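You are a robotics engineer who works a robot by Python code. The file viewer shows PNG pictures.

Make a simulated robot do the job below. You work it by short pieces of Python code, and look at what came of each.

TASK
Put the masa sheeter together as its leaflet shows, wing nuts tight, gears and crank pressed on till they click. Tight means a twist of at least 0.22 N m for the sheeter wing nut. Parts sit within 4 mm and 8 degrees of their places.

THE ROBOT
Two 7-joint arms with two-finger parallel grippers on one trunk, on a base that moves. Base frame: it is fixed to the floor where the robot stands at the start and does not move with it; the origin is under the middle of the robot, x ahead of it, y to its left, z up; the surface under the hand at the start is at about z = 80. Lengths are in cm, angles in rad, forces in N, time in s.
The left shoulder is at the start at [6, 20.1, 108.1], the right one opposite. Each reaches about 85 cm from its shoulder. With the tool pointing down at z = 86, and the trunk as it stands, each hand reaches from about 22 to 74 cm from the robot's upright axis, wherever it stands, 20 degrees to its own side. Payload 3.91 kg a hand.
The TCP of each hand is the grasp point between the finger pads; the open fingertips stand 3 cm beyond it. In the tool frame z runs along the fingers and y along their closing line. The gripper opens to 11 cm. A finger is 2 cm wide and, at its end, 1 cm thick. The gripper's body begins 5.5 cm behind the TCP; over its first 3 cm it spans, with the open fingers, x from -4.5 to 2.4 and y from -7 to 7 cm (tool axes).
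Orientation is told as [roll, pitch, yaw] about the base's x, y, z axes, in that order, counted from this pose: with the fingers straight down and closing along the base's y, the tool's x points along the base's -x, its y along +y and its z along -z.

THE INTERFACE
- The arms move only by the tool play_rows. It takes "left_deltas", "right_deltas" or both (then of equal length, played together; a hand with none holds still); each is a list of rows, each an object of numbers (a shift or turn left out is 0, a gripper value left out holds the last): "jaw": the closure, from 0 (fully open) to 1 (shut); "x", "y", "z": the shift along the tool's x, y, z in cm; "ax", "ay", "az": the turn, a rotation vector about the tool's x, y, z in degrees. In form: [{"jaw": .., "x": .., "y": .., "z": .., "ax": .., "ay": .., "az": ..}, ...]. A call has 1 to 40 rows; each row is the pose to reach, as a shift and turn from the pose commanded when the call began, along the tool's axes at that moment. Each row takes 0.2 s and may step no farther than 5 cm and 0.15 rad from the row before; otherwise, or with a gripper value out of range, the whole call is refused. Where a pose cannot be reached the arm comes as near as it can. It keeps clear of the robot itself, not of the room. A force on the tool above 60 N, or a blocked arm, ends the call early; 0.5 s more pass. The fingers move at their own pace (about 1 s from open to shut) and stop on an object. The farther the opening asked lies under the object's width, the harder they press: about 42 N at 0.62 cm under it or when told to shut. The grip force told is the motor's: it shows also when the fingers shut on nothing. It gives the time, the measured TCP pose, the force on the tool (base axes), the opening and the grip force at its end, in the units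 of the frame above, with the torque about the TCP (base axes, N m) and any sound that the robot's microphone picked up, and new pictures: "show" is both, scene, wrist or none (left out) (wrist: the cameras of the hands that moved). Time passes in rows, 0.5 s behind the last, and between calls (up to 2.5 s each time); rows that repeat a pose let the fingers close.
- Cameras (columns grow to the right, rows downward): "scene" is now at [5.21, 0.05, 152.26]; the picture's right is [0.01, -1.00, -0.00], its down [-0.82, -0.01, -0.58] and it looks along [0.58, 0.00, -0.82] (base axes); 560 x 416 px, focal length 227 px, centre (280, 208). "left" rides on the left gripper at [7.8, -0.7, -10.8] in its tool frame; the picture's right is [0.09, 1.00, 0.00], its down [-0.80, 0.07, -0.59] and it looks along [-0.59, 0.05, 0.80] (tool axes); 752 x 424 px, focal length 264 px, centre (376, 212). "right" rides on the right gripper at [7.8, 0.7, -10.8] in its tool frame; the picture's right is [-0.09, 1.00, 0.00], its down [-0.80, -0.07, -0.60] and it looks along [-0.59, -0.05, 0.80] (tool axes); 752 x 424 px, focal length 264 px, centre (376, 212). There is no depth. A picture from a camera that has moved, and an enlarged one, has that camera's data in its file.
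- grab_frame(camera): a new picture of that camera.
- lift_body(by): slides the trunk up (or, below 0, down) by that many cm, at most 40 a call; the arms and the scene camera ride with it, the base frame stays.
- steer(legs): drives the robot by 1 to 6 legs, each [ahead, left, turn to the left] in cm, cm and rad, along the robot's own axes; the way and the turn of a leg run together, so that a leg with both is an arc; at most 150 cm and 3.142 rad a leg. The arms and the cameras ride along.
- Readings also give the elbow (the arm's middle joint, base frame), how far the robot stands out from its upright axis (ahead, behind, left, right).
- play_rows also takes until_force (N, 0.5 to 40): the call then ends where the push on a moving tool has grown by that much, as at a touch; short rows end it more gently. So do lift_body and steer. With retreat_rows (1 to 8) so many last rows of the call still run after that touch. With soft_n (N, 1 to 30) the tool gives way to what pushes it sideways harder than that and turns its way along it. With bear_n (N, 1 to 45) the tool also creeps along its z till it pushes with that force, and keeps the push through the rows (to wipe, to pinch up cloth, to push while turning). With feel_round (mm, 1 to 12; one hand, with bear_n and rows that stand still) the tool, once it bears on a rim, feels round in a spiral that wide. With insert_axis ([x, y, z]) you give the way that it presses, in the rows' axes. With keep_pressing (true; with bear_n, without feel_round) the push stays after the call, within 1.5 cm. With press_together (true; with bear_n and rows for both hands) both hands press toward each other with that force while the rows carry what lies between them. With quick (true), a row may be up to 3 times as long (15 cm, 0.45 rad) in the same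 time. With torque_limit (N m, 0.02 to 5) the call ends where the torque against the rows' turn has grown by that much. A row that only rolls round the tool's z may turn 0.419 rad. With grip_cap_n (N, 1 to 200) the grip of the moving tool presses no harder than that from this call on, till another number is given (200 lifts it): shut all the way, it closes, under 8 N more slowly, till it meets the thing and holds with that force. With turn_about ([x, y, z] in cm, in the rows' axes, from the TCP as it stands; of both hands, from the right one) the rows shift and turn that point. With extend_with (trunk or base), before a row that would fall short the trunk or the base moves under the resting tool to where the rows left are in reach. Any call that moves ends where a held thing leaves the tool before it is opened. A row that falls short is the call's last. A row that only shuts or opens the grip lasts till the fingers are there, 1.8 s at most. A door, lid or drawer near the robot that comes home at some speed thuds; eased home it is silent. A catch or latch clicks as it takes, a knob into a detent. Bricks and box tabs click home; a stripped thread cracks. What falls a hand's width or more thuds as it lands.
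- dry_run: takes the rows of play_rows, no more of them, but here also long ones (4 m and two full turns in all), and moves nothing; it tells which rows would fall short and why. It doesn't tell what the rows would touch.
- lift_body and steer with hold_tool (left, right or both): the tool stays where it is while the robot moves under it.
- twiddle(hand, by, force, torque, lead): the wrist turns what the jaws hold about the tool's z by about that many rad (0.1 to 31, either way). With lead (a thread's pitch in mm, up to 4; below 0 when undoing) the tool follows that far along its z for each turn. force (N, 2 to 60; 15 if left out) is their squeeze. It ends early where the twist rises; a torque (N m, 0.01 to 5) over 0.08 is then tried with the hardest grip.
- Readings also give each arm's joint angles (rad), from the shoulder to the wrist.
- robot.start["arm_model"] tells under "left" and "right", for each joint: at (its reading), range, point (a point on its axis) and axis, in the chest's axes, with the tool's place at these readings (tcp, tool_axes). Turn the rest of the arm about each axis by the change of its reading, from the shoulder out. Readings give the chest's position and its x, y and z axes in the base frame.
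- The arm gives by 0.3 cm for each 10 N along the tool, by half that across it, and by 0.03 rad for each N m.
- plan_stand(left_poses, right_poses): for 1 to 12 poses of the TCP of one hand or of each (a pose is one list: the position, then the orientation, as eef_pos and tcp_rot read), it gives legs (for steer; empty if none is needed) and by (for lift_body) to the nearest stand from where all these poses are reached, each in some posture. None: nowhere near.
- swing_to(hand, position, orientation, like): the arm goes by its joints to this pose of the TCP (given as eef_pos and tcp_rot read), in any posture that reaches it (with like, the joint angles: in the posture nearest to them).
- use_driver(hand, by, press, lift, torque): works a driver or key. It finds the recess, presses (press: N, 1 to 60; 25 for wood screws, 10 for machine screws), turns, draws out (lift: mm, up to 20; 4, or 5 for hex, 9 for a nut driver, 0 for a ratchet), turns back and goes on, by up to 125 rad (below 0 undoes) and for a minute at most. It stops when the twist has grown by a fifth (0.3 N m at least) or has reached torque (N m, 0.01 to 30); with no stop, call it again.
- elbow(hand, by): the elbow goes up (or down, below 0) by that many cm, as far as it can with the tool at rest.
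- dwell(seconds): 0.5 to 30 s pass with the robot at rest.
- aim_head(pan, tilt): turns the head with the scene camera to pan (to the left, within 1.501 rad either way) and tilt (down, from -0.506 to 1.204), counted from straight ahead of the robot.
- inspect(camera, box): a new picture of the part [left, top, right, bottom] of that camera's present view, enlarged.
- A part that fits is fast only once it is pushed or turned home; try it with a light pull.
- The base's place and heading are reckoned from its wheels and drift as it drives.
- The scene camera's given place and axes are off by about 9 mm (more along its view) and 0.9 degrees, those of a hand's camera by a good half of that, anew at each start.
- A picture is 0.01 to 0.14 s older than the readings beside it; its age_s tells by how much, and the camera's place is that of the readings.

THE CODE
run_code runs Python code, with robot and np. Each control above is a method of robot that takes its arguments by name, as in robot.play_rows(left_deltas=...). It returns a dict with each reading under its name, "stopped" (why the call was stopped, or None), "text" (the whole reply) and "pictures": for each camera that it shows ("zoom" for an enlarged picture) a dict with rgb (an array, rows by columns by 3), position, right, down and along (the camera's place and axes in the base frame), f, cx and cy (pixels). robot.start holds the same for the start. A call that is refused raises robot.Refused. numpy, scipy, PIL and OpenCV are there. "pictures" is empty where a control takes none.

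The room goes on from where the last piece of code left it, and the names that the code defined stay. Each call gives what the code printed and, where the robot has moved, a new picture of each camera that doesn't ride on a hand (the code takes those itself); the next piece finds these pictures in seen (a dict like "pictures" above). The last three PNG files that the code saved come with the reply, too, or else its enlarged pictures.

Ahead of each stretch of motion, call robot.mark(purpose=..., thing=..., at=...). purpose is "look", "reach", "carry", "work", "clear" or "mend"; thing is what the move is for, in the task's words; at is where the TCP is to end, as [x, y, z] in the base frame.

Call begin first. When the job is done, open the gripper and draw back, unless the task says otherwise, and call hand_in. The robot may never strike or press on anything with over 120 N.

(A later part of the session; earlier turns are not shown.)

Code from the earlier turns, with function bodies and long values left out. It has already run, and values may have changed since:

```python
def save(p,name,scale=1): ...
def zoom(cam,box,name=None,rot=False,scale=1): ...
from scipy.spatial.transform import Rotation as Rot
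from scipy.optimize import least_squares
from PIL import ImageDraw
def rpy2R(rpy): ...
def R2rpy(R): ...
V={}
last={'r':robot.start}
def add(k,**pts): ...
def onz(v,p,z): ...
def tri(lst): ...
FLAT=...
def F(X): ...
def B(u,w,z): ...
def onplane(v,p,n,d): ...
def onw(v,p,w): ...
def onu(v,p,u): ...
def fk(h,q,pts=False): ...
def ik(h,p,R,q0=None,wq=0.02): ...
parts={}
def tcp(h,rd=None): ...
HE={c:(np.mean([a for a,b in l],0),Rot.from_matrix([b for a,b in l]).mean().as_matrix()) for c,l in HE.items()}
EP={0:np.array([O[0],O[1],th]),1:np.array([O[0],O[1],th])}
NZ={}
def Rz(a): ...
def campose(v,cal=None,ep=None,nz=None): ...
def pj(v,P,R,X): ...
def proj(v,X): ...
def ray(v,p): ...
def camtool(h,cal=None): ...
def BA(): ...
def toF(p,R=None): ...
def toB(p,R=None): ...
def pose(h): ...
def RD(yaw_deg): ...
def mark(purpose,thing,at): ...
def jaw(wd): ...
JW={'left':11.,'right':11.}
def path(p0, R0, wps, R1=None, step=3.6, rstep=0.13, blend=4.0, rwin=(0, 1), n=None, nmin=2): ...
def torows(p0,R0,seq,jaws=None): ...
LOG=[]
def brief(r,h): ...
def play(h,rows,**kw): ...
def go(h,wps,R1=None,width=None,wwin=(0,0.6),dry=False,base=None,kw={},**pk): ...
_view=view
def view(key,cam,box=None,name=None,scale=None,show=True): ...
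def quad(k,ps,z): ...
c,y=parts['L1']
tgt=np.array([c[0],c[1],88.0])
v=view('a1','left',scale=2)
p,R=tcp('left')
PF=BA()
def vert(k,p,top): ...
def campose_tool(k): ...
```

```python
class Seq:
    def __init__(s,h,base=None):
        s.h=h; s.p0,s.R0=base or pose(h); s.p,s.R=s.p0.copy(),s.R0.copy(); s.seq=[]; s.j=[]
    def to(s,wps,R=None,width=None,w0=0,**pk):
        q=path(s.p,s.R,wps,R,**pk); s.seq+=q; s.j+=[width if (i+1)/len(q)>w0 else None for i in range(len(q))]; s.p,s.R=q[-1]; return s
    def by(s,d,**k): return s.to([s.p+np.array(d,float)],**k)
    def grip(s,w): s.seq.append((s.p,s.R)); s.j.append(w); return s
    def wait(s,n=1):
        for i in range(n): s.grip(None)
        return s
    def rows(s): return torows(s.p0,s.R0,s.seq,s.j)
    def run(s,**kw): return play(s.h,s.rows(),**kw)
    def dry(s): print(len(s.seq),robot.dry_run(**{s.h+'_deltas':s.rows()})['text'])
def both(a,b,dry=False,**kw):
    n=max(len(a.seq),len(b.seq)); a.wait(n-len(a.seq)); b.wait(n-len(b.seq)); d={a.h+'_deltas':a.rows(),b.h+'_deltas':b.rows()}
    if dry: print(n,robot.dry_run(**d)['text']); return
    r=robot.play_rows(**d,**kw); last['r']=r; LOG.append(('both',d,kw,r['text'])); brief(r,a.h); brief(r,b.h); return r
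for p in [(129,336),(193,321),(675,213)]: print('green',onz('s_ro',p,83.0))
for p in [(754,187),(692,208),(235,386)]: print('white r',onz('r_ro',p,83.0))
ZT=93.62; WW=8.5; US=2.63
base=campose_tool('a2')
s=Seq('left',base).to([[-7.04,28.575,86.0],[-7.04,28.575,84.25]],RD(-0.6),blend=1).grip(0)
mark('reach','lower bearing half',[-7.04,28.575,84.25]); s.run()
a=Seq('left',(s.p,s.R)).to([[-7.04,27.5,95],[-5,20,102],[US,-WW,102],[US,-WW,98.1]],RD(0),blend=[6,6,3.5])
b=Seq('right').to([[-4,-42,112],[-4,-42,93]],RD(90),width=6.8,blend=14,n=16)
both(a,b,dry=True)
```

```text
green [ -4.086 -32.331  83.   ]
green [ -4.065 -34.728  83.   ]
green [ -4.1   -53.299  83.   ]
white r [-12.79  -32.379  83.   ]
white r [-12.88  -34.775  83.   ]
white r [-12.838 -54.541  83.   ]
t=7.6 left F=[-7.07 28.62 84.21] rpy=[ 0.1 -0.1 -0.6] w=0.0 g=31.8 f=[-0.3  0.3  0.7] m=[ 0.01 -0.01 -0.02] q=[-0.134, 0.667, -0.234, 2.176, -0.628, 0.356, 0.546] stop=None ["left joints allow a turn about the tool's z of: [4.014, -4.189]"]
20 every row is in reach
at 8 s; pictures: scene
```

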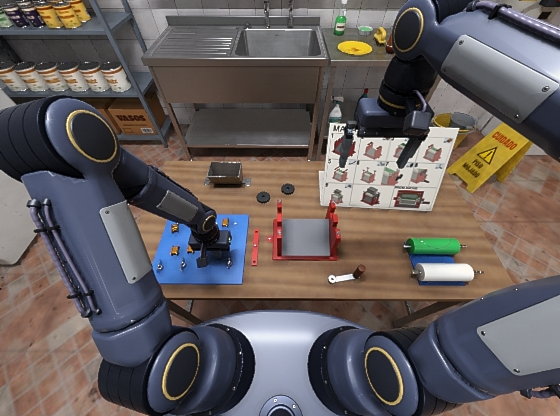

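```python
view('a5','left',scale=2); view('a6','left',[300,120,450,230],scale=2); view('a7','scene',[165,215,258,284])
print(LOG[-1][1])
```

```text
[{'x': -0.0855519690907801, 'y': -0.03733376132458685, 'z': 0.6484654444753027, 'ax': -0.0014337769536815113, 'ay': 0.017430467903328556, 'az': -0.00783602085380805}, {'x': -0.23638710869399016, 'y': -0.10325607150564116, 'z': 1.948146817022999, 'ax': -0.004301330861044535, 'ay': 0.05229140370998568, 'az': -0.02350806256142414}, {'x': -0.2832478841381992, 'y': -0.12431423409707815, 'z': 3.25695510569497, 'ax': -0.007168884768407557, 'ay': 0.08715233951664282, 'az': -0.039180104269040256}, {'x': -0.28205199148757454, 'y': -0.12421635759692617, 'z': 3.912103136043585, 'ax': -0.00860266172208907, 'ay': 0.10458280741997138, 'az': -0.04701612512284826}, {'x': -0.28205199148757454, 'y': -0.12421635759692617, 'z': 3.912103136043585, 'ax': -0.00860266172208907, 'ay': 0.10458280741997138, 'az': -0.04701612512284826, 'jaw': 1.0}]
at 8 s; pictures: a5.png, a6.png, a7.png
```

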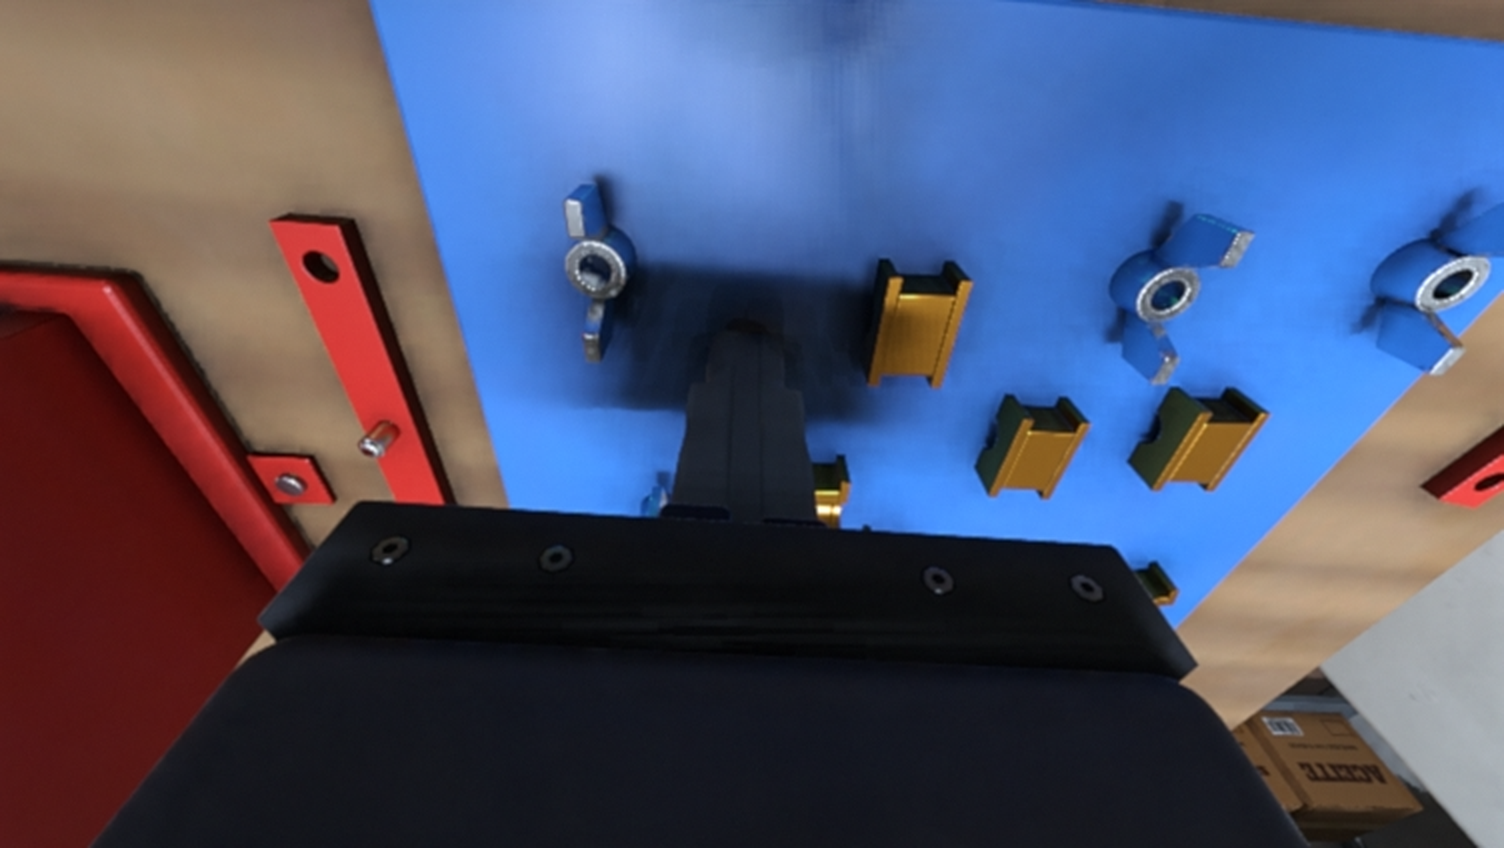

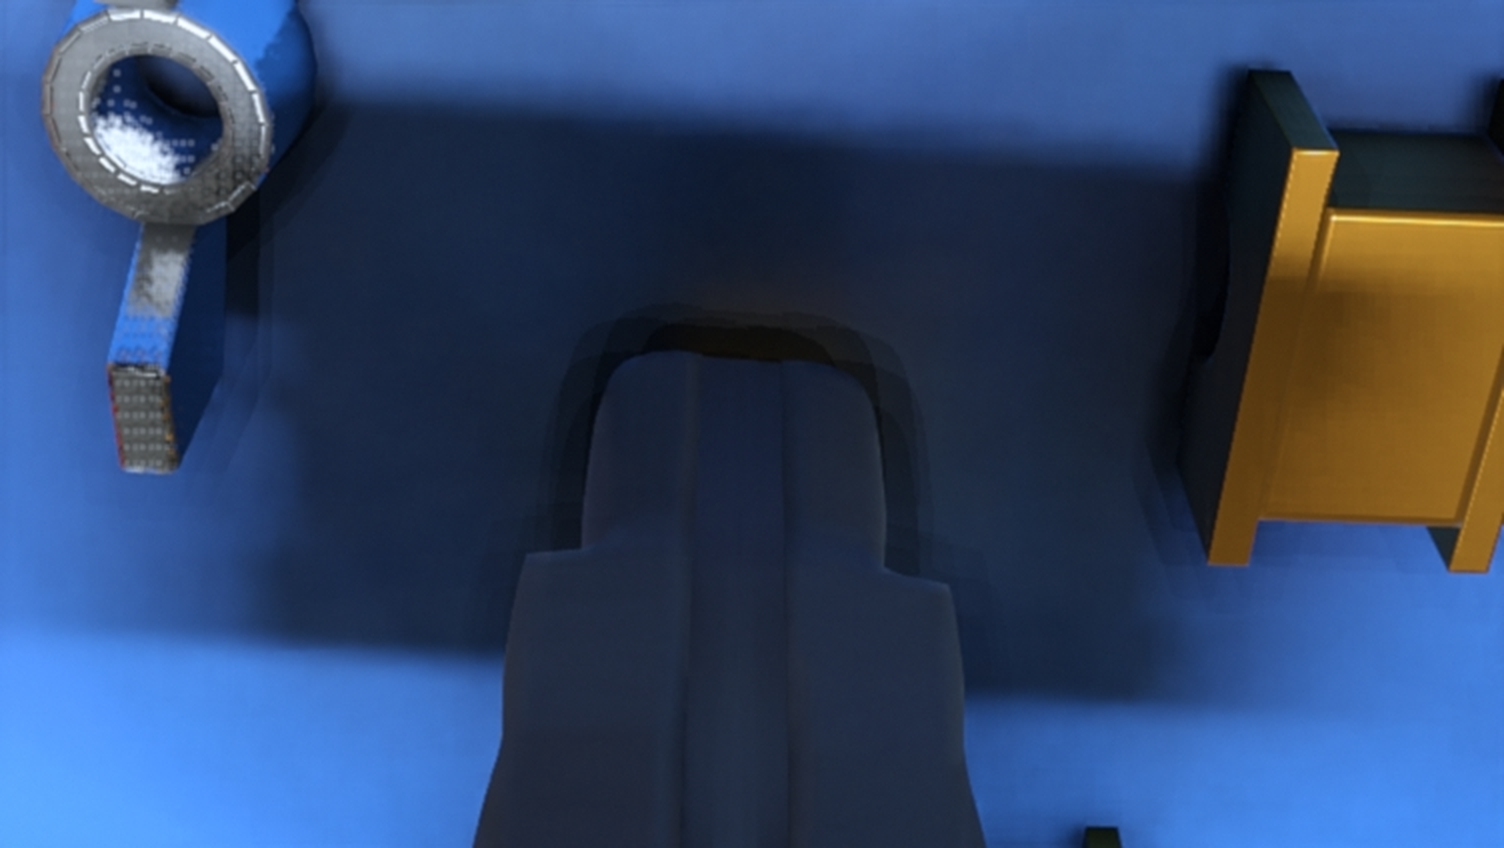

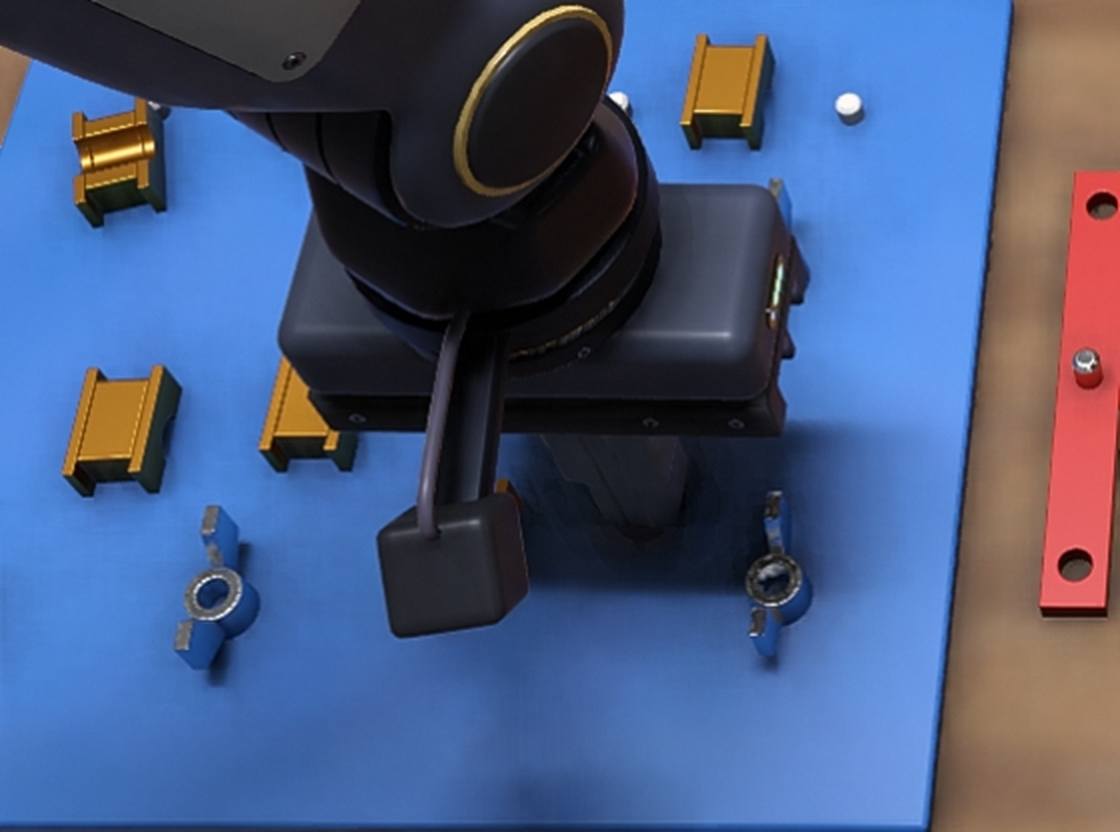

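```python
for n,(c,y) in parts.items(): print(n,proj('a5',[c[0],c[1]*0.993,82.07]),proj('a7',[c[0],c[1]*.993,82.07]),proj('a1',[c[0],c[1]*.993,82.07]))
view('a8','left',[350,205,475,275],scale=2)
view('a9','scene',[130,170,290,290])
view('a10','right',[520,20,752,160],scale=2)
print(onz('a5',(848,482),82.07))
print(LOG[-1][3])
```

```text
L1 [747.647 376.725] [637.621 483.11 ] [741.468 322.548]
L2 [878.117 586.337] [490.254 188.861] [855.828 515.576]
L3 [993.284 645.306] [315.665  79.726] [958.835 573.483]
L4 [1141.03   618.202] [112.497 150.117] [1085.524  546.368]
U1 [918.422 337.887] [460.8   537.292] [879.651 288.517]
U2 [1037.725  463.054] [310.729 397.876] [984.751 399.267]
U3 [1209.938  455.237] [112.615 421.719] [1128.055  391.848]
U4 [715.1   634.878] [723.284  77.372] [715.57 563.47]
[-3.326 32.146 82.07 ]
t: 7.6
left_eef_pos: [45.44, 13.05, 84.21]
left_tcp_rot: [0.002, -0.001, 0.267]
left_force: [-0.4, 0.2, 0.7]
left_moment: [0.01, -0.01, -0.02]
left_gripper_width: 0.0
left_grasp_force: 31.8
left_joint angles: [-0.134, 0.667, -0.234, 2.176, -0.628, 0.356, 0.546]
left_elbow: [34.55, 15.72, 133.85]
right_eef_pos: [60.2, -23.47, 121.06]
right_tcp_rot: [-0.001, 0.002, 0.264]
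right_force: [-0.1, -0.4, -0.1]
right_moment: [0.03, 0.03, 0.0]
right_gripper_width: 10.98
right_grasp_force: 0.0
right_joint angles: [-0.147, 0.183, 0.267, 1.471, -0.368, 1.637, 0.417]
right_elbow: [35.66, -43.24, 139.84]
left joints allow a turn about the tool's z of: [4.014, -4.189]
trunk travel left (down, up): [-52.5, 6.5]
robot x, y, heading: [16.22, -16.79, 0.265]
stands out: [45.7, 28.7, 32.4, 38.2]
chest position: [16.24, -16.77, 108.07]
chest axes: [[0.9645, 0.2639, -0.0017], [-0.2639, 0.9646, 0.0], [0.0016, 0.0004, 1.0]]
head pan, tilt: [0.007, 0.956]
at 8 s; pictures: a8.png, a9.png, a10.png
```

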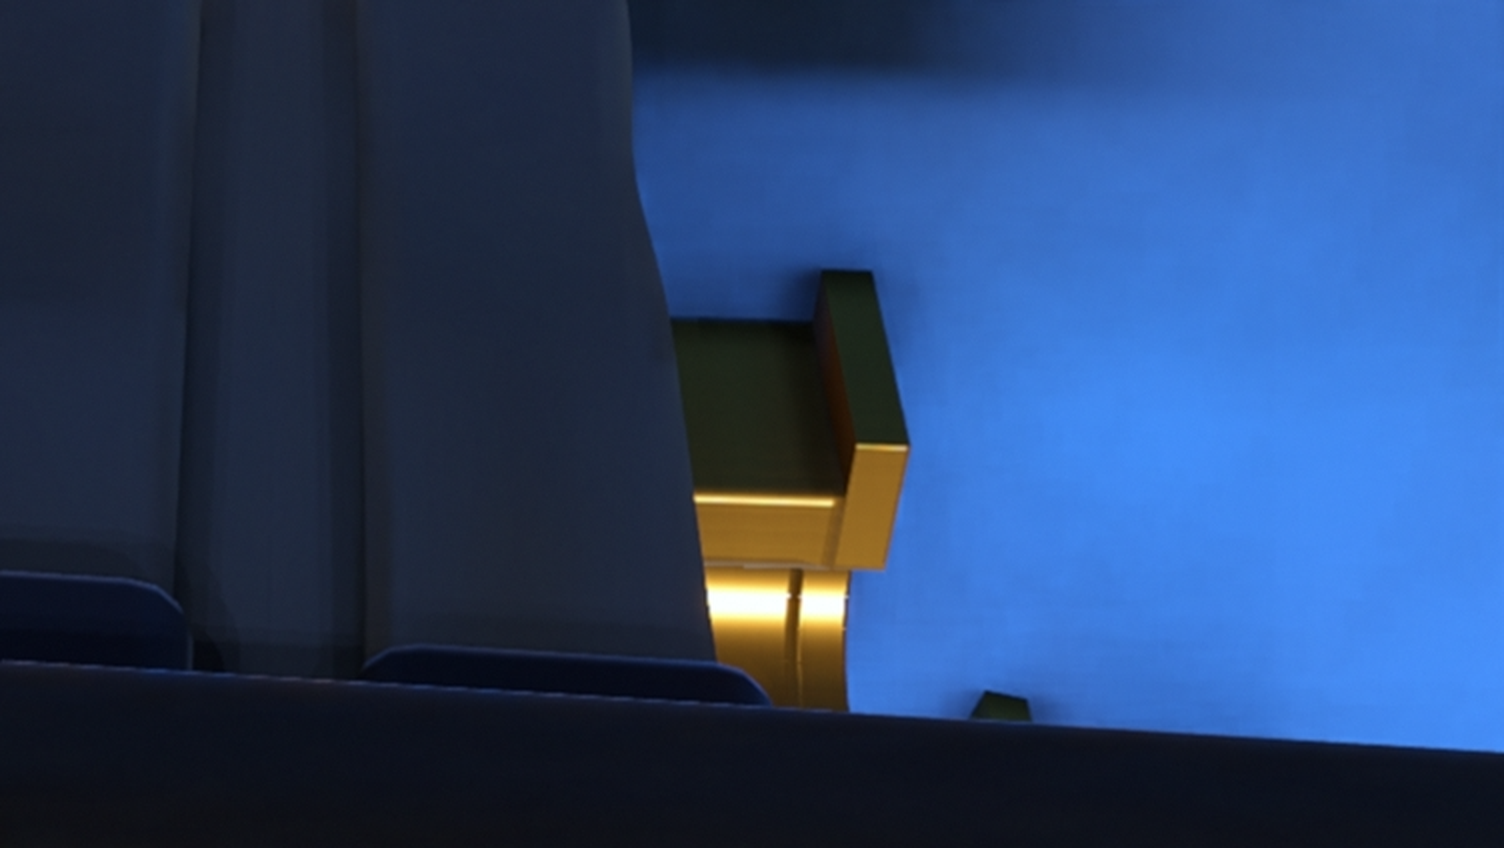

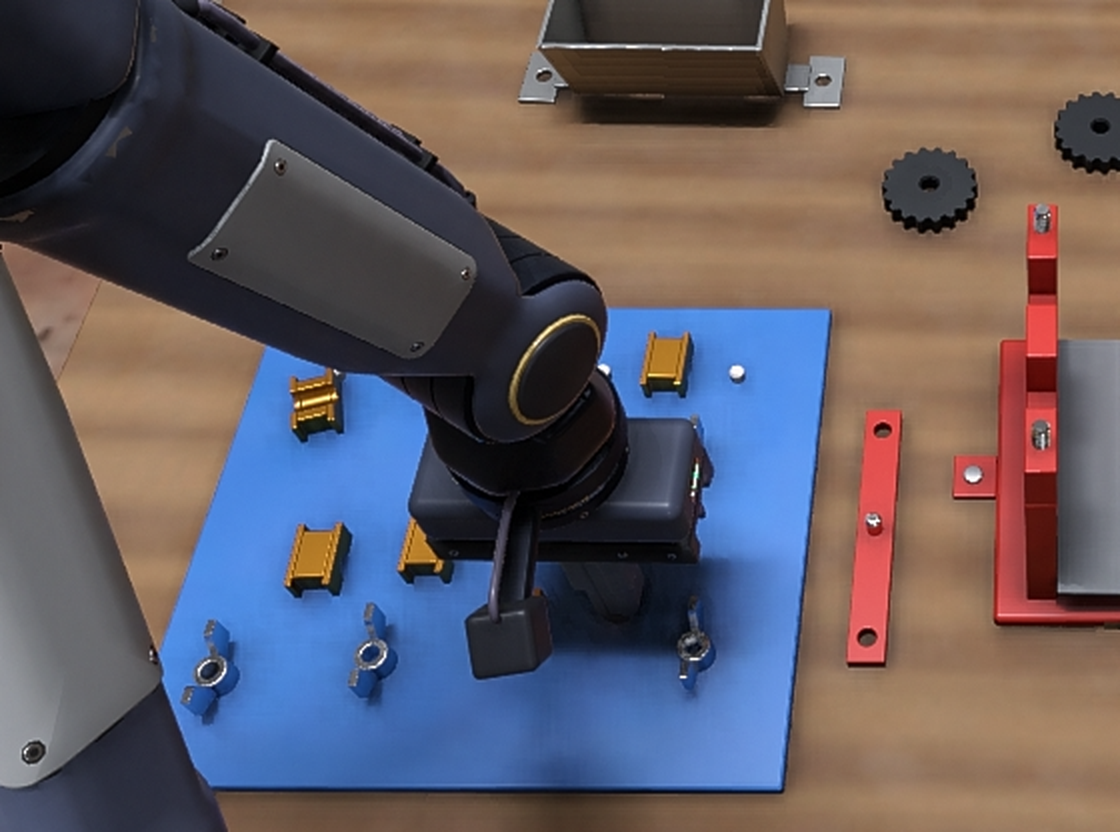

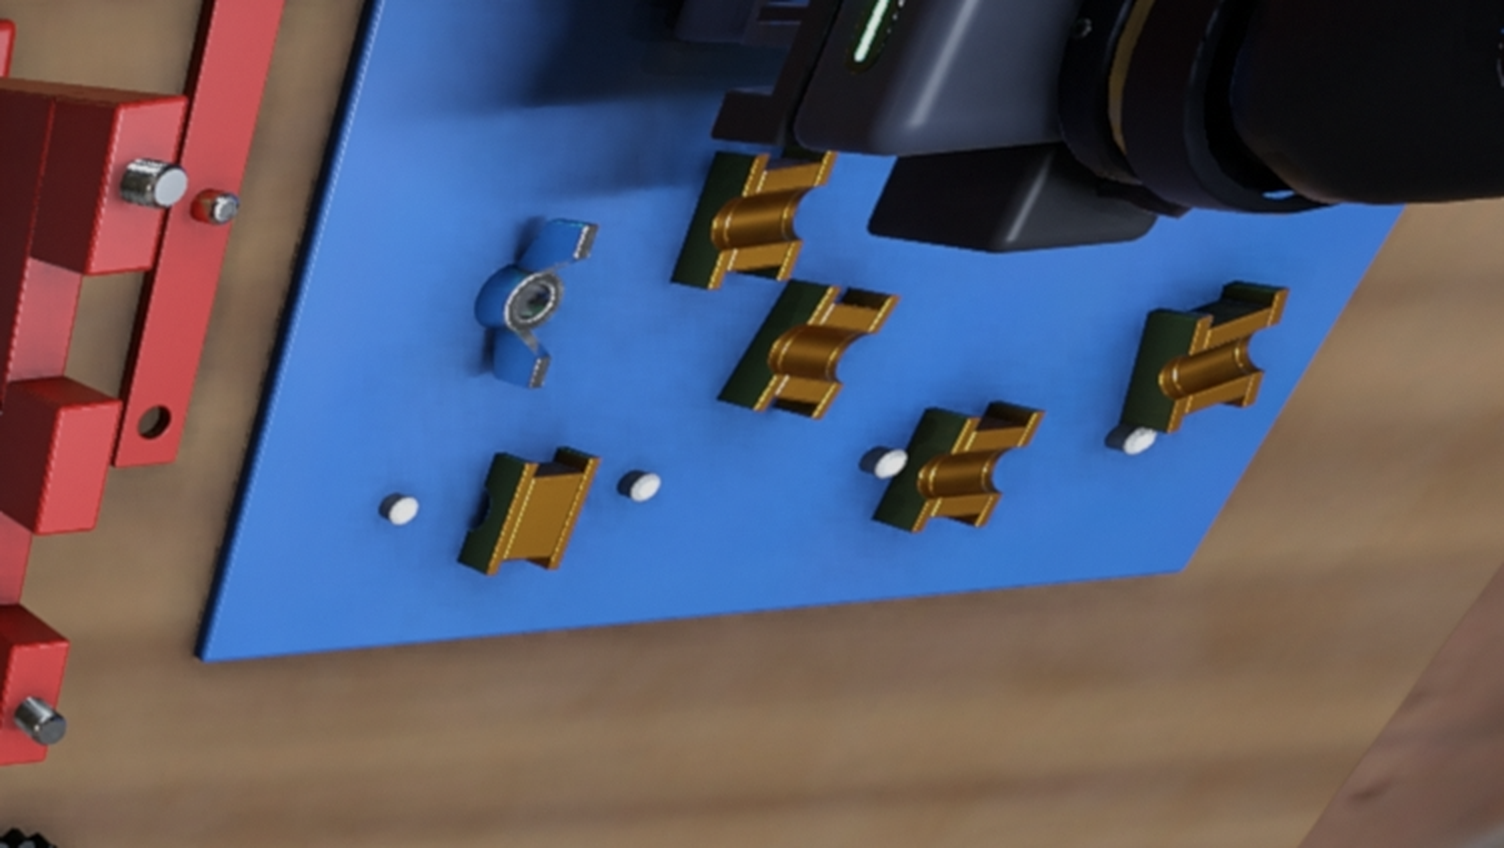

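```python
def pnp(k,obs,sig=(.1,.1,.1,.002,.002,.002),px=1.5,quiet=False):
    # refine this moment's camera pose from known points; obs: list of (view,X,pixel)
    key=(V[k]['cam'],V[k]['t'])
    def res(x):
        return np.concatenate([(pj(V[kk],*campose(V[kk],nz={key:x}),X)-np.array(p))/px for kk,X,p in obs]+[x/np.array(sig)])
    s=least_squares(res,np.zeros(6),loss='soft_l1'); NZ[key]=s.x
    if not quiet: print('pnp',s.x[:3],s.x[3:]*1000,'res',(s.fun[:-6]*px).round(1))
pnp('a5',[('a5',PF[n],p) for n,p in dict(n2=(595,269),n3=(1169,293),n4=(1455,284),b1N=(320,267),b1P=(371,447),lug=(289,484)).items()]+[('a6',PF['U1a'],(1294,150)),('a6',PF['U1d'],(1209,564)),('a6',PF['n2'],(158,117))])
print(campose_tool('a5'),pose('left'))
print(onz('a8',(909,445),82.06),onz('a8',(885,569),82.06),onz('a8',(856,445),82.06))
print(quad('a10',[(757,154),(837,151),(792,279),(712,289)],82.06),quad('a10',[(825,286),(899,295),(821,418),(757,410)],82.06))
```

```text
pnp [ 0.025  0.07  -0.041] [ 0.021 -1.018 -1.219] res [ 0.9  1.1  0.8  2.2 -0.6  1.3  0.6 -0.2 -1.1  2.2  0.3  1.  -0.8 -0.5  0.6  0.1  0.1 -0.9]
(array([-7.022, 28.546, 84.176]), array([[-1.   ,  0.01 ,  0.001],
       [ 0.01 ,  1.   , -0.001],
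       [-0.001, -0.   , -1.   ]])) (array([-7.075, 28.62 , 84.21 ]), array([[-1.   ,  0.01 ,  0.001],
       [ 0.01 ,  1.   ,  0.002],
       [-0.001,  0.002, -1.   ]]))
[-3.243 32.311 82.06 ] [-2.292 32.355 82.06 ] [-3.221 32.022 82.06 ]
(array([-1.448, 31.197, 82.06 ]), np.float64(4.571203472711176)) (array([ 2.11 , 34.168, 82.06 ]), np.float64(-9.030817813465747))
at 8 s; pictures: none, as the robot has not moved
```

```python
mark('mend','lower bearing half',[-1.57,31.37,83.87])
s=Seq('left',campose_tool('a5')).to([[-7.0,28.55,87.3],[-1.57,31.37,87.3],[-1.57,31.37,83.87]],RD(3),width=3.3,blend=1.6,n=9).grip(0)
s.run(grip_cap_n=7)
view('b1','left',[300,120,450,230],scale=2)
```

```text
t=11.2 left F=[-1.46 31.46 83.89] rpy=[-0.1  0.4  2.8] w=2.08 g=5.6 f=[ 0.3  0.5 -0.1] m=[ 0.    0.04 -0.01] q=[0.002, 0.714, -0.164, 1.967, -0.531, 0.487, 0.408] stop=None ["left joints allow a turn about the tool's z of: [3.84, -4.014]"]
at 11 s; pictures: scene, b1.png
```

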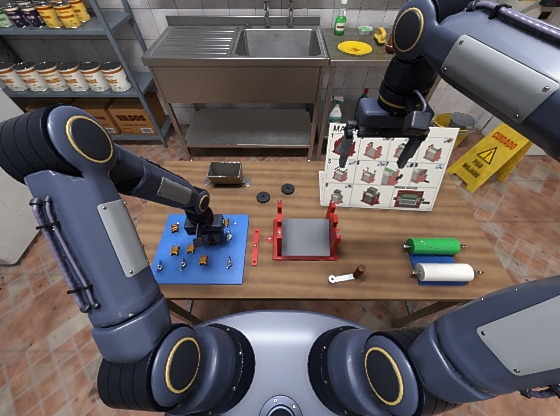

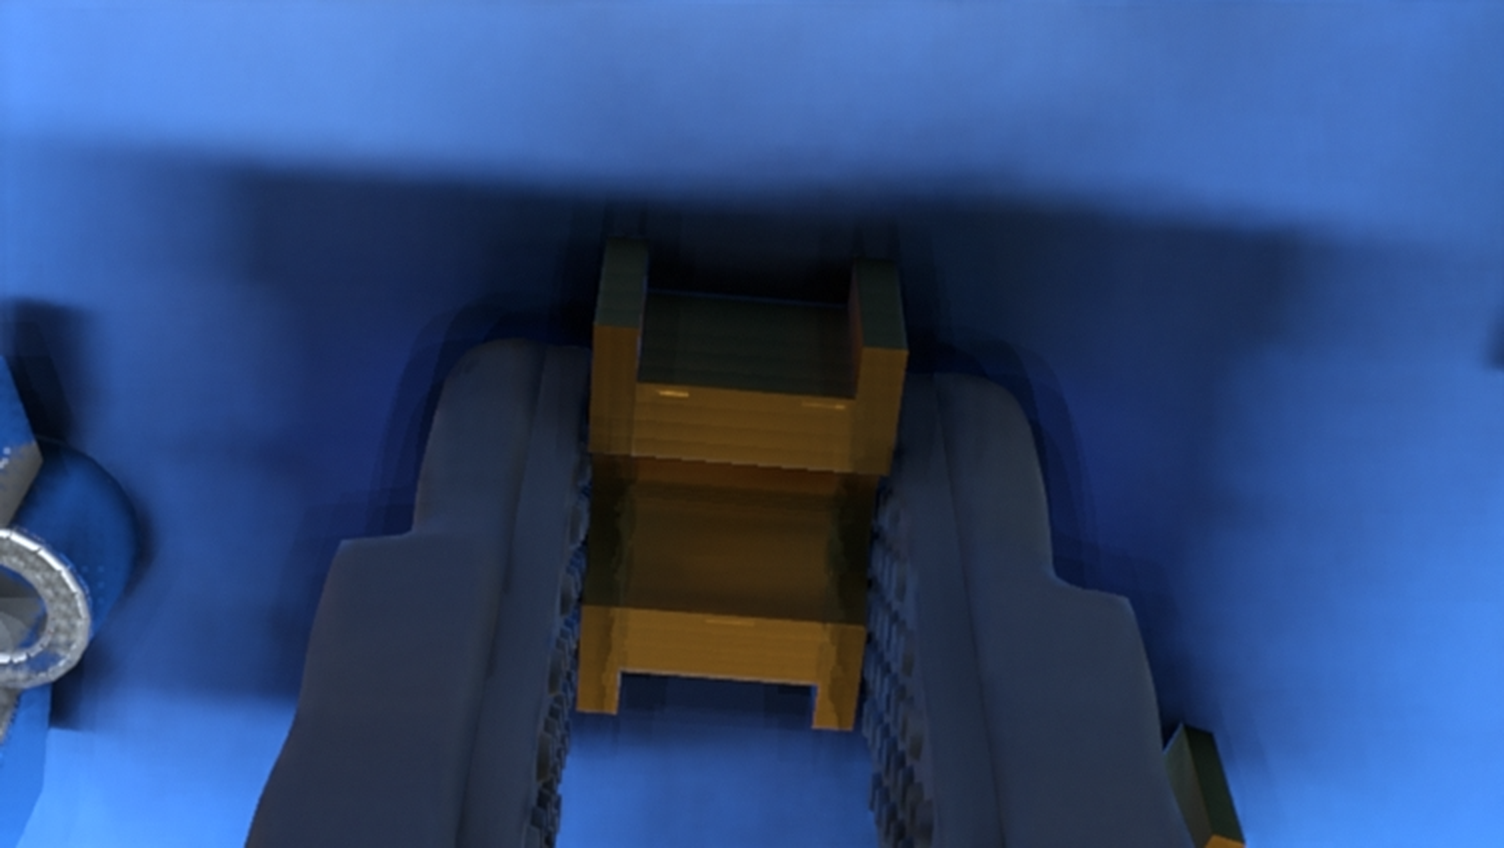

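```python
a=Seq('left'); a.to([a.p+[0,0,11],[0,20,101.5],[US,-WW,101.5],[US,-WW,97.7]],RD(0),blend=[6,6,3.5])
b=Seq('right').to([[-4.08,-42,112],[-4.08,-42,92]],RD(90),width=6.8,blend=14,n=17)
mark('carry','lower bearing half',[US,-WW,94])
both(a,b)
view('b2','left',scale=2); view('b3','left',[290,60,460,240],scale=2)
```

```text
t=16.4 left F=[ 2.69 -8.49 97.72] rpy=[ 0.2 -0.3  0.5] w=2.08 g=5.6 f=[-0.3  0.5  0.1] m=[0.03 0.02 0.01] q=[-0.707, 1.079, 0.087, 1.138, -0.361, 1.194, 0.951] stop=None ["left joints allow a turn about the tool's z of: [4.189, -2.618]", "right joints allow a turn about the tool's z of: [5.934, -1.222]"]
t=16.4 right F=[ -3.96 -41.93  92.14] rpy=[ 0.1 -0.3 90.2] w=6.83 g=0.0 f=[0.1 0.2 0.6] m=[ 0.01 -0.01 -0.03] q=[0.649, 0.476, -0.007, 1.616, -0.358, 0.864, -2.032] stop=None ["left joints allow a turn about the tool's z of: [4.189, -2.618]", "right joints allow a turn about the tool's z of: [5.934, -1.222]"]
at 16 s; pictures: scene, b2.png, b3.png
```

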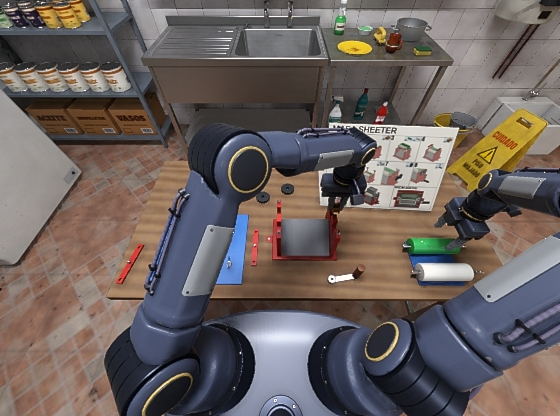

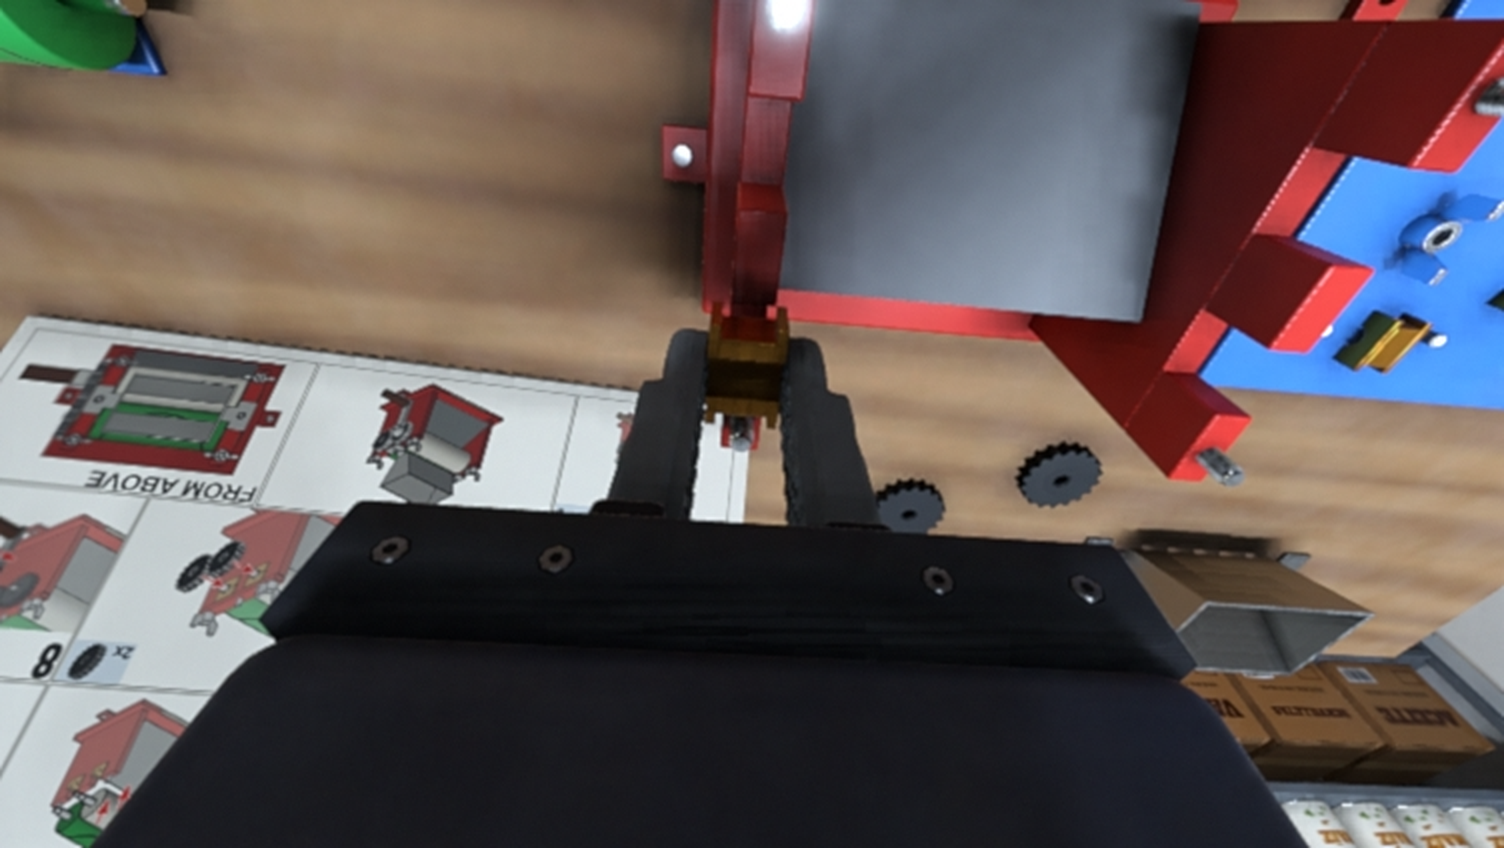

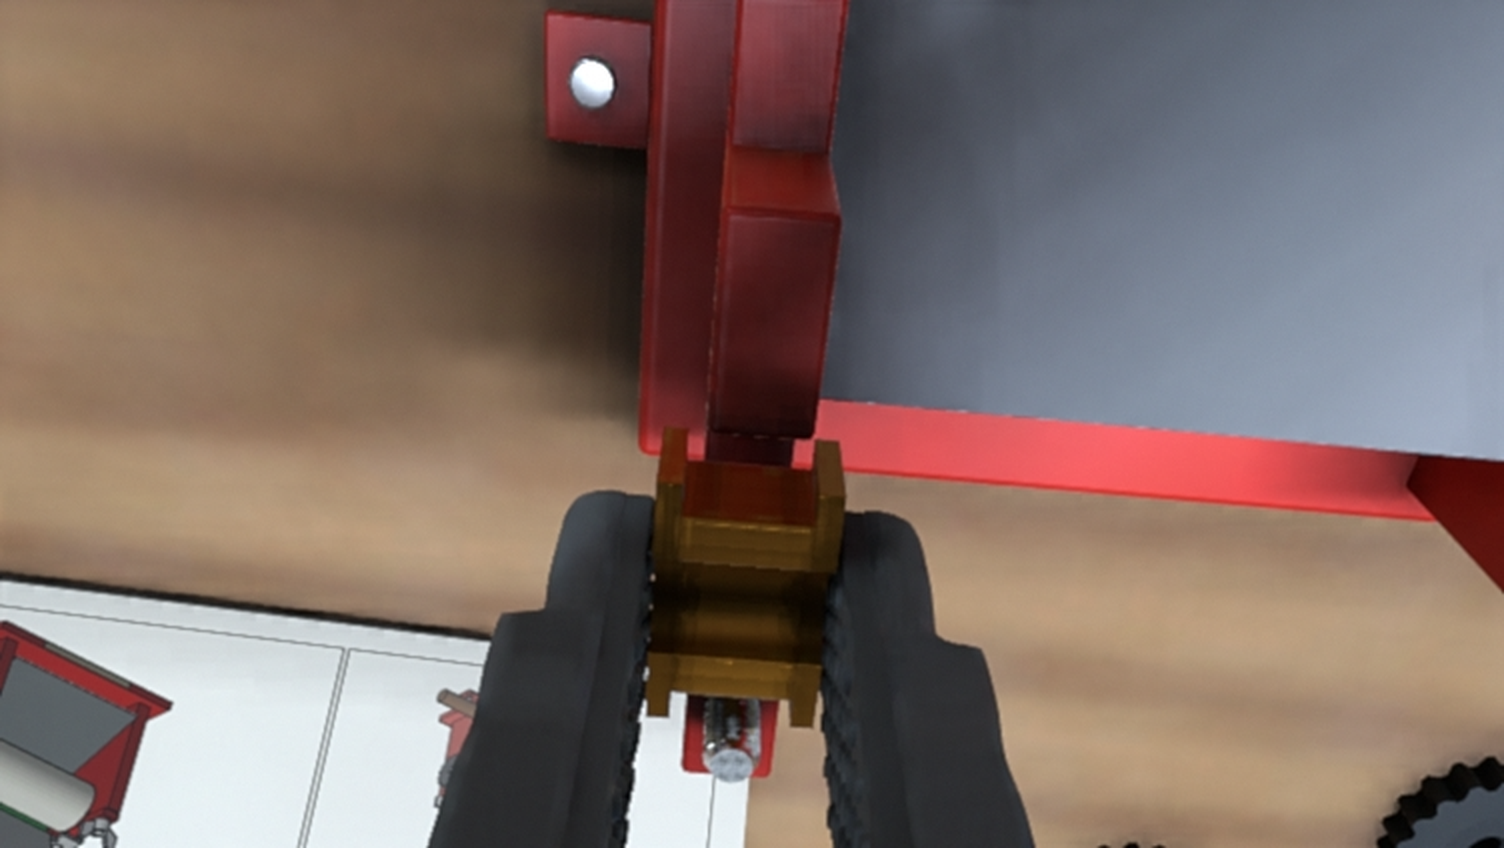

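```python
from scipy.ndimage import map_coordinates, gaussian_filter
DIM=dict(WW=8.5,hw=0.66,u1=1.35,u2=3.92,u3=6.95,ZT=93.62,ZS=90.67)
def frame_segs(D):
    S=[]
    for w0 in(-D['WW'],D['WW']):
        a,b=w0-D['hw'],w0+D['hw']
        for u0,u1 in((-D['u3'],-D['u2']),(-D['u1'],D['u1']),(D['u2'],D['u3'])):
            c=[(u0,a),(u1,a),(u1,b),(u0,b)]
            for i in range(4):
                S.append((c[i]+(D['ZT'],),c[(i+1)%4]+(D['ZT'],))); S.append((c[i]+(D['ZT'],),c[i]+(D['ZS'],)))
        for u0,u1 in((-D['u2'],-D['u1']),(D['u1'],D['u2'])):
            c=[(u0,a),(u1,a),(u1,b),(u0,b)]
            for i in range(4): S.append((c[i]+(D['ZS'],),c[(i+1)%4]+(D['ZS'],)))
        for u0 in(-D['u3'],D['u3']):
            for w_ in(a,b): S.append(((u0,w_,D['ZS']),(u0,w_,84.0)))
    return np.array(S,float)
I3=np.eye(3)
def box(lo,hi,p=np.zeros(3),R=I3): return (np.array(lo,float),np.array(hi,float),np.array(p,float),R)
def frame_boxes(D=DIM,e=0.04):
    Bx=[]
    for w0 in(-D['WW'],D['WW']):
        a,b=w0-D['hw']+e,w0+D['hw']-e
        for u0,u1 in((-D['u3'],-D['u2']),(-D['u1'],D['u1']),(D['u2'],D['u3'])): Bx.append(box((u0+e,a,80),(u1-e,b,D['ZT']-e)))
        Bx.append(box((-D['u3']+e,a,80),(D['u3']-e,b,D['ZS']-e)))
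        for u0 in(-5.63,5.63): Bx.append(box((u0-.45,w0-.45,D['ZT']+.05),(u0+.45,w0+.45,95.05)))
    return Bx
def hand_boxes(p,R,wd):
    Bx=[box((-4.5,-7,-9),(2.6,7,-5.3),p,R)]
    for s in(-1,1):
        y=sorted([s*(wd/2-.1),s*(wd/2+1.15)]); Bx.append(box((-1.15,y[0],0),(1.15,y[1],3.15),p,R))
        y=sorted([s*(wd/2-.1),s*(wd/2+1.7)]); Bx.append(box((-1.4,y[0],-6),(1.4,y[1],1.2),p,R))
    return Bx
def hidden(P,X,Bx):
    h=np.zeros(len(X),bool)
    for lo,hi,p,R in Bx:
        o=(P-p)@R; d=(X-p)@R-o; d=np.where(np.abs(d)<1e-9,1e-9,d)
        t1,t2=(lo-o)/d,(hi-o)/d; tn=np.minimum(t1,t2).max(1); tf=np.maximum(t1,t2).min(1)
        h|=(tn<tf)&(tf>0)&(tn<0.9995)
    return h
def samples(S,ds=0.25,m=0.15):
    si=[];ts=[]
    for i,(a,b) in enumerate(S):
        L=np.linalg.norm(b-a); mm=min(m,L*.3); n=max(1,int((L-2*mm)/ds)+1)
        for t in (np.linspace(mm/L,1-mm/L,n) if n>1 else [0.5]): si.append(i); ts.append(t)
    return np.array(si),np.array(ts)[:,None]
def img(v):
    if 'a' not in v: v['a']=gaussian_filter(np.sqrt(np.asarray(v['im']).astype(float))*16,(1,1,0))
    return v['a']
def search(v,x,nrm,rad,thr=1.5):
    A=img(v); tg=np.c_[-nrm[:,1],nrm[:,0]]; st=0.5; o=np.arange(-rad-1,rad+1.01,st); prof=0
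    for k in(-3,-1.5,0,1.5,3):
        q=x[:,None]+o[None,:,None]*nrm[:,None]+k*tg[:,None]-0.5
        prof=prof+np.stack([map_coordinates(A[...,c],[q[...,1],q[...,0]],order=1,mode='nearest') for c in range(3)],-1)/5
    g=np.linalg.norm(prof[:,4:]-prof[:,:-4],axis=-1)/2; o=o[2:-2]
    pk=(g[:,1:-1]>=g[:,:-2])&(g[:,1:-1]>=g[:,2:]); sc=np.where(pk,np.sqrt(g[:,1:-1])*np.exp(-.5*(o[1:-1]/(0.8*rad))**2),0); i=sc.argmax(1)+1; j=np.arange(len(x))
    a,b,c=g[j,i-1],g[j,i],g[j,i+1]; off=o[i]+st*np.clip(.5*(a-c)/np.minimum(a-2*b+c,-1e-9),-1,1)
    return off,(b>thr)&(sc.max(1)>0)
def edgefit(keys,segfn,x0,sig,camfn=None,boxfn=None,rads=(0.25,0.12,0.07,0.05),ds=0.25,draw=None,m=0.15,thr=1.5):
    x=np.array(x0,float); sig=np.array(sig,float); camfn=camfn or (lambda v,x:campose(v))
    si,ts=samples(segfn(x),ds,m); pts=lambda x:(lambda S:S[si,0]*(1-ts)+S[si,1]*ts)(segfn(x))
    for rad in rads:
        M=[]; S=segfn(x); X=pts(x); dirs=S[si,1]-S[si,0]; dirs/=np.linalg.norm(dirs,axis=1)[:,None]
        for k in keys:
            v=V[k]; P,R=camfn(v,x); q=pj(v,P,R,X); dep=(X-P)@R[:,2]; t=pj(v,P,R,X+.01*dirs)-q; tl=np.linalg.norm(t,axis=1); t/=tl[:,None]+1e-12
            ok=(dep>1)&(q[:,0]>6)&(q[:,1]>6)&(q[:,0]<v['im'].width-6)&(q[:,1]<v['im'].height-6)&(tl>.002*v['f']/np.abs(dep))
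            if boxfn: ok&=~hidden(P,X,boxfn(v,x))
            id_=np.where(ok)[0]
            if not len(id_): continue
            nrm=np.c_[t[id_,1],-t[id_,0]]; off,good=search(v,q[id_],nrm,max(2.5,rad*v['f']/np.median(dep[id_])),thr)
            id_,nrm,off=id_[good],nrm[good],off[good]; M.append((v,id_,nrm,q[id_]+off[:,None]*nrm,np.maximum(0.6,0.015*v['f']/dep[id_]),k))
        def res(y):
            X=pts(y); return np.concatenate([((pj(v,*camfn(v,y),X[i])-e)*n).sum(1)/s for v,i,n,e,s,k in M]+[3*(y-x0)/sig])
        s=least_squares(res,x,loss='soft_l1',x_scale=sig); x=s.x
    r=s.fun[:-len(x)]; print('edgefit n',len(r),'inl',round(float((np.abs(r)<2).mean()),2),'med',round(float(np.median(np.abs(r))),2),x)
    if draw:
        for v,i,n,e,s_,k in M:
            if k in draw:
                im=v.get('ov') or v['im'].copy(); d=ImageDraw.Draw(im)
                for a in pj(v,*camfn(v,x),pts(x)[i]): d.ellipse([a[0]-1.5,a[1]-1.5,a[0]+1.5,a[1]+1.5],fill=(0,255,0))
                v['ov']=im; im.save(k+'.png')
    return x
EXTRA=[]
def toolF(v,nz=None):
    P,R=campose(v,nz=nz); pc,Rc=camtool(v['cam']); Rt=R@Rc.T; return P-Rt@pc,Rt
def locate(keys,held=None,draw=None,dims=False,segs=None,rads=(0.3,0.15,0.08,0.05)):
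    v0=V[keys[0]]; key=(v0['cam'],v0['t']); wd=v0['rd'][v0['cam']+'_gripper_width']; dn=list(DIM) if dims else []
    def bx(v,x):
        p,R=toolF(v,{key:x[:6]}); return frame_boxes()+EXTRA+hand_boxes(p,R,wd)+([box(h[0],h[1],p,R) for h in held] if held else [])
    sf=segs or (lambda x:frame_segs({**DIM,**dict(zip(dn,x[6:]))}))
    x=edgefit(keys,sf,np.r_[np.zeros(6),[DIM[n] for n in dn]],np.r_[[.15]*3,[.003]*3,[.03]*len(dn)],lambda v,x:campose(v,nz={key:x[:6]}),bx,rads=rads,draw=draw)
    NZ[key]=x[:6]; DIM.update(dict(zip(dn,x[6:]))); p,R=toolF(v0); print('tool',p,np.degrees(R2rpy(R)).round(2),'reading',toF(*tcp(v0['cam'],v0['rd']))[0]); return p,R
view('b4','left',[500,0,752,250],scale=2,show=False); view('b5','left',[300,0,460,90],scale=2,show=False)
HALF=[((-1.75,-1.15,1.6),(1.75,1.15,3.45))]
pT,RT=locate(['b3','b4','b5'],HALF,draw=['b3','b4','b5'],dims=True); print(DIM)
```

```text
edgefit n 483 inl 0.87 med 0.96 [ 0.021 -0.052 -0.001 -0.001 -0.001 -0.001  8.496  0.667  1.362  3.922  6.946 93.66  90.632]
tool [ 2.65  -8.624 97.784] [ 0.07 -0.4   0.29] reading [ 2.691 -8.493 97.72 ]
{'WW': np.float64(8.495916252121464), 'hw': np.float64(0.6669173191983822), 'u1': np.float64(1.3616164851822044), 'u2': np.float64(3.9217390648049824), 'u3': np.float64(6.945825247175028), 'ZT': np.float64(93.66049029634652), 'ZS': np.float64(90.63166079880642)}
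at 16 s; pictures: b3.png, b4.png, b5.png
```

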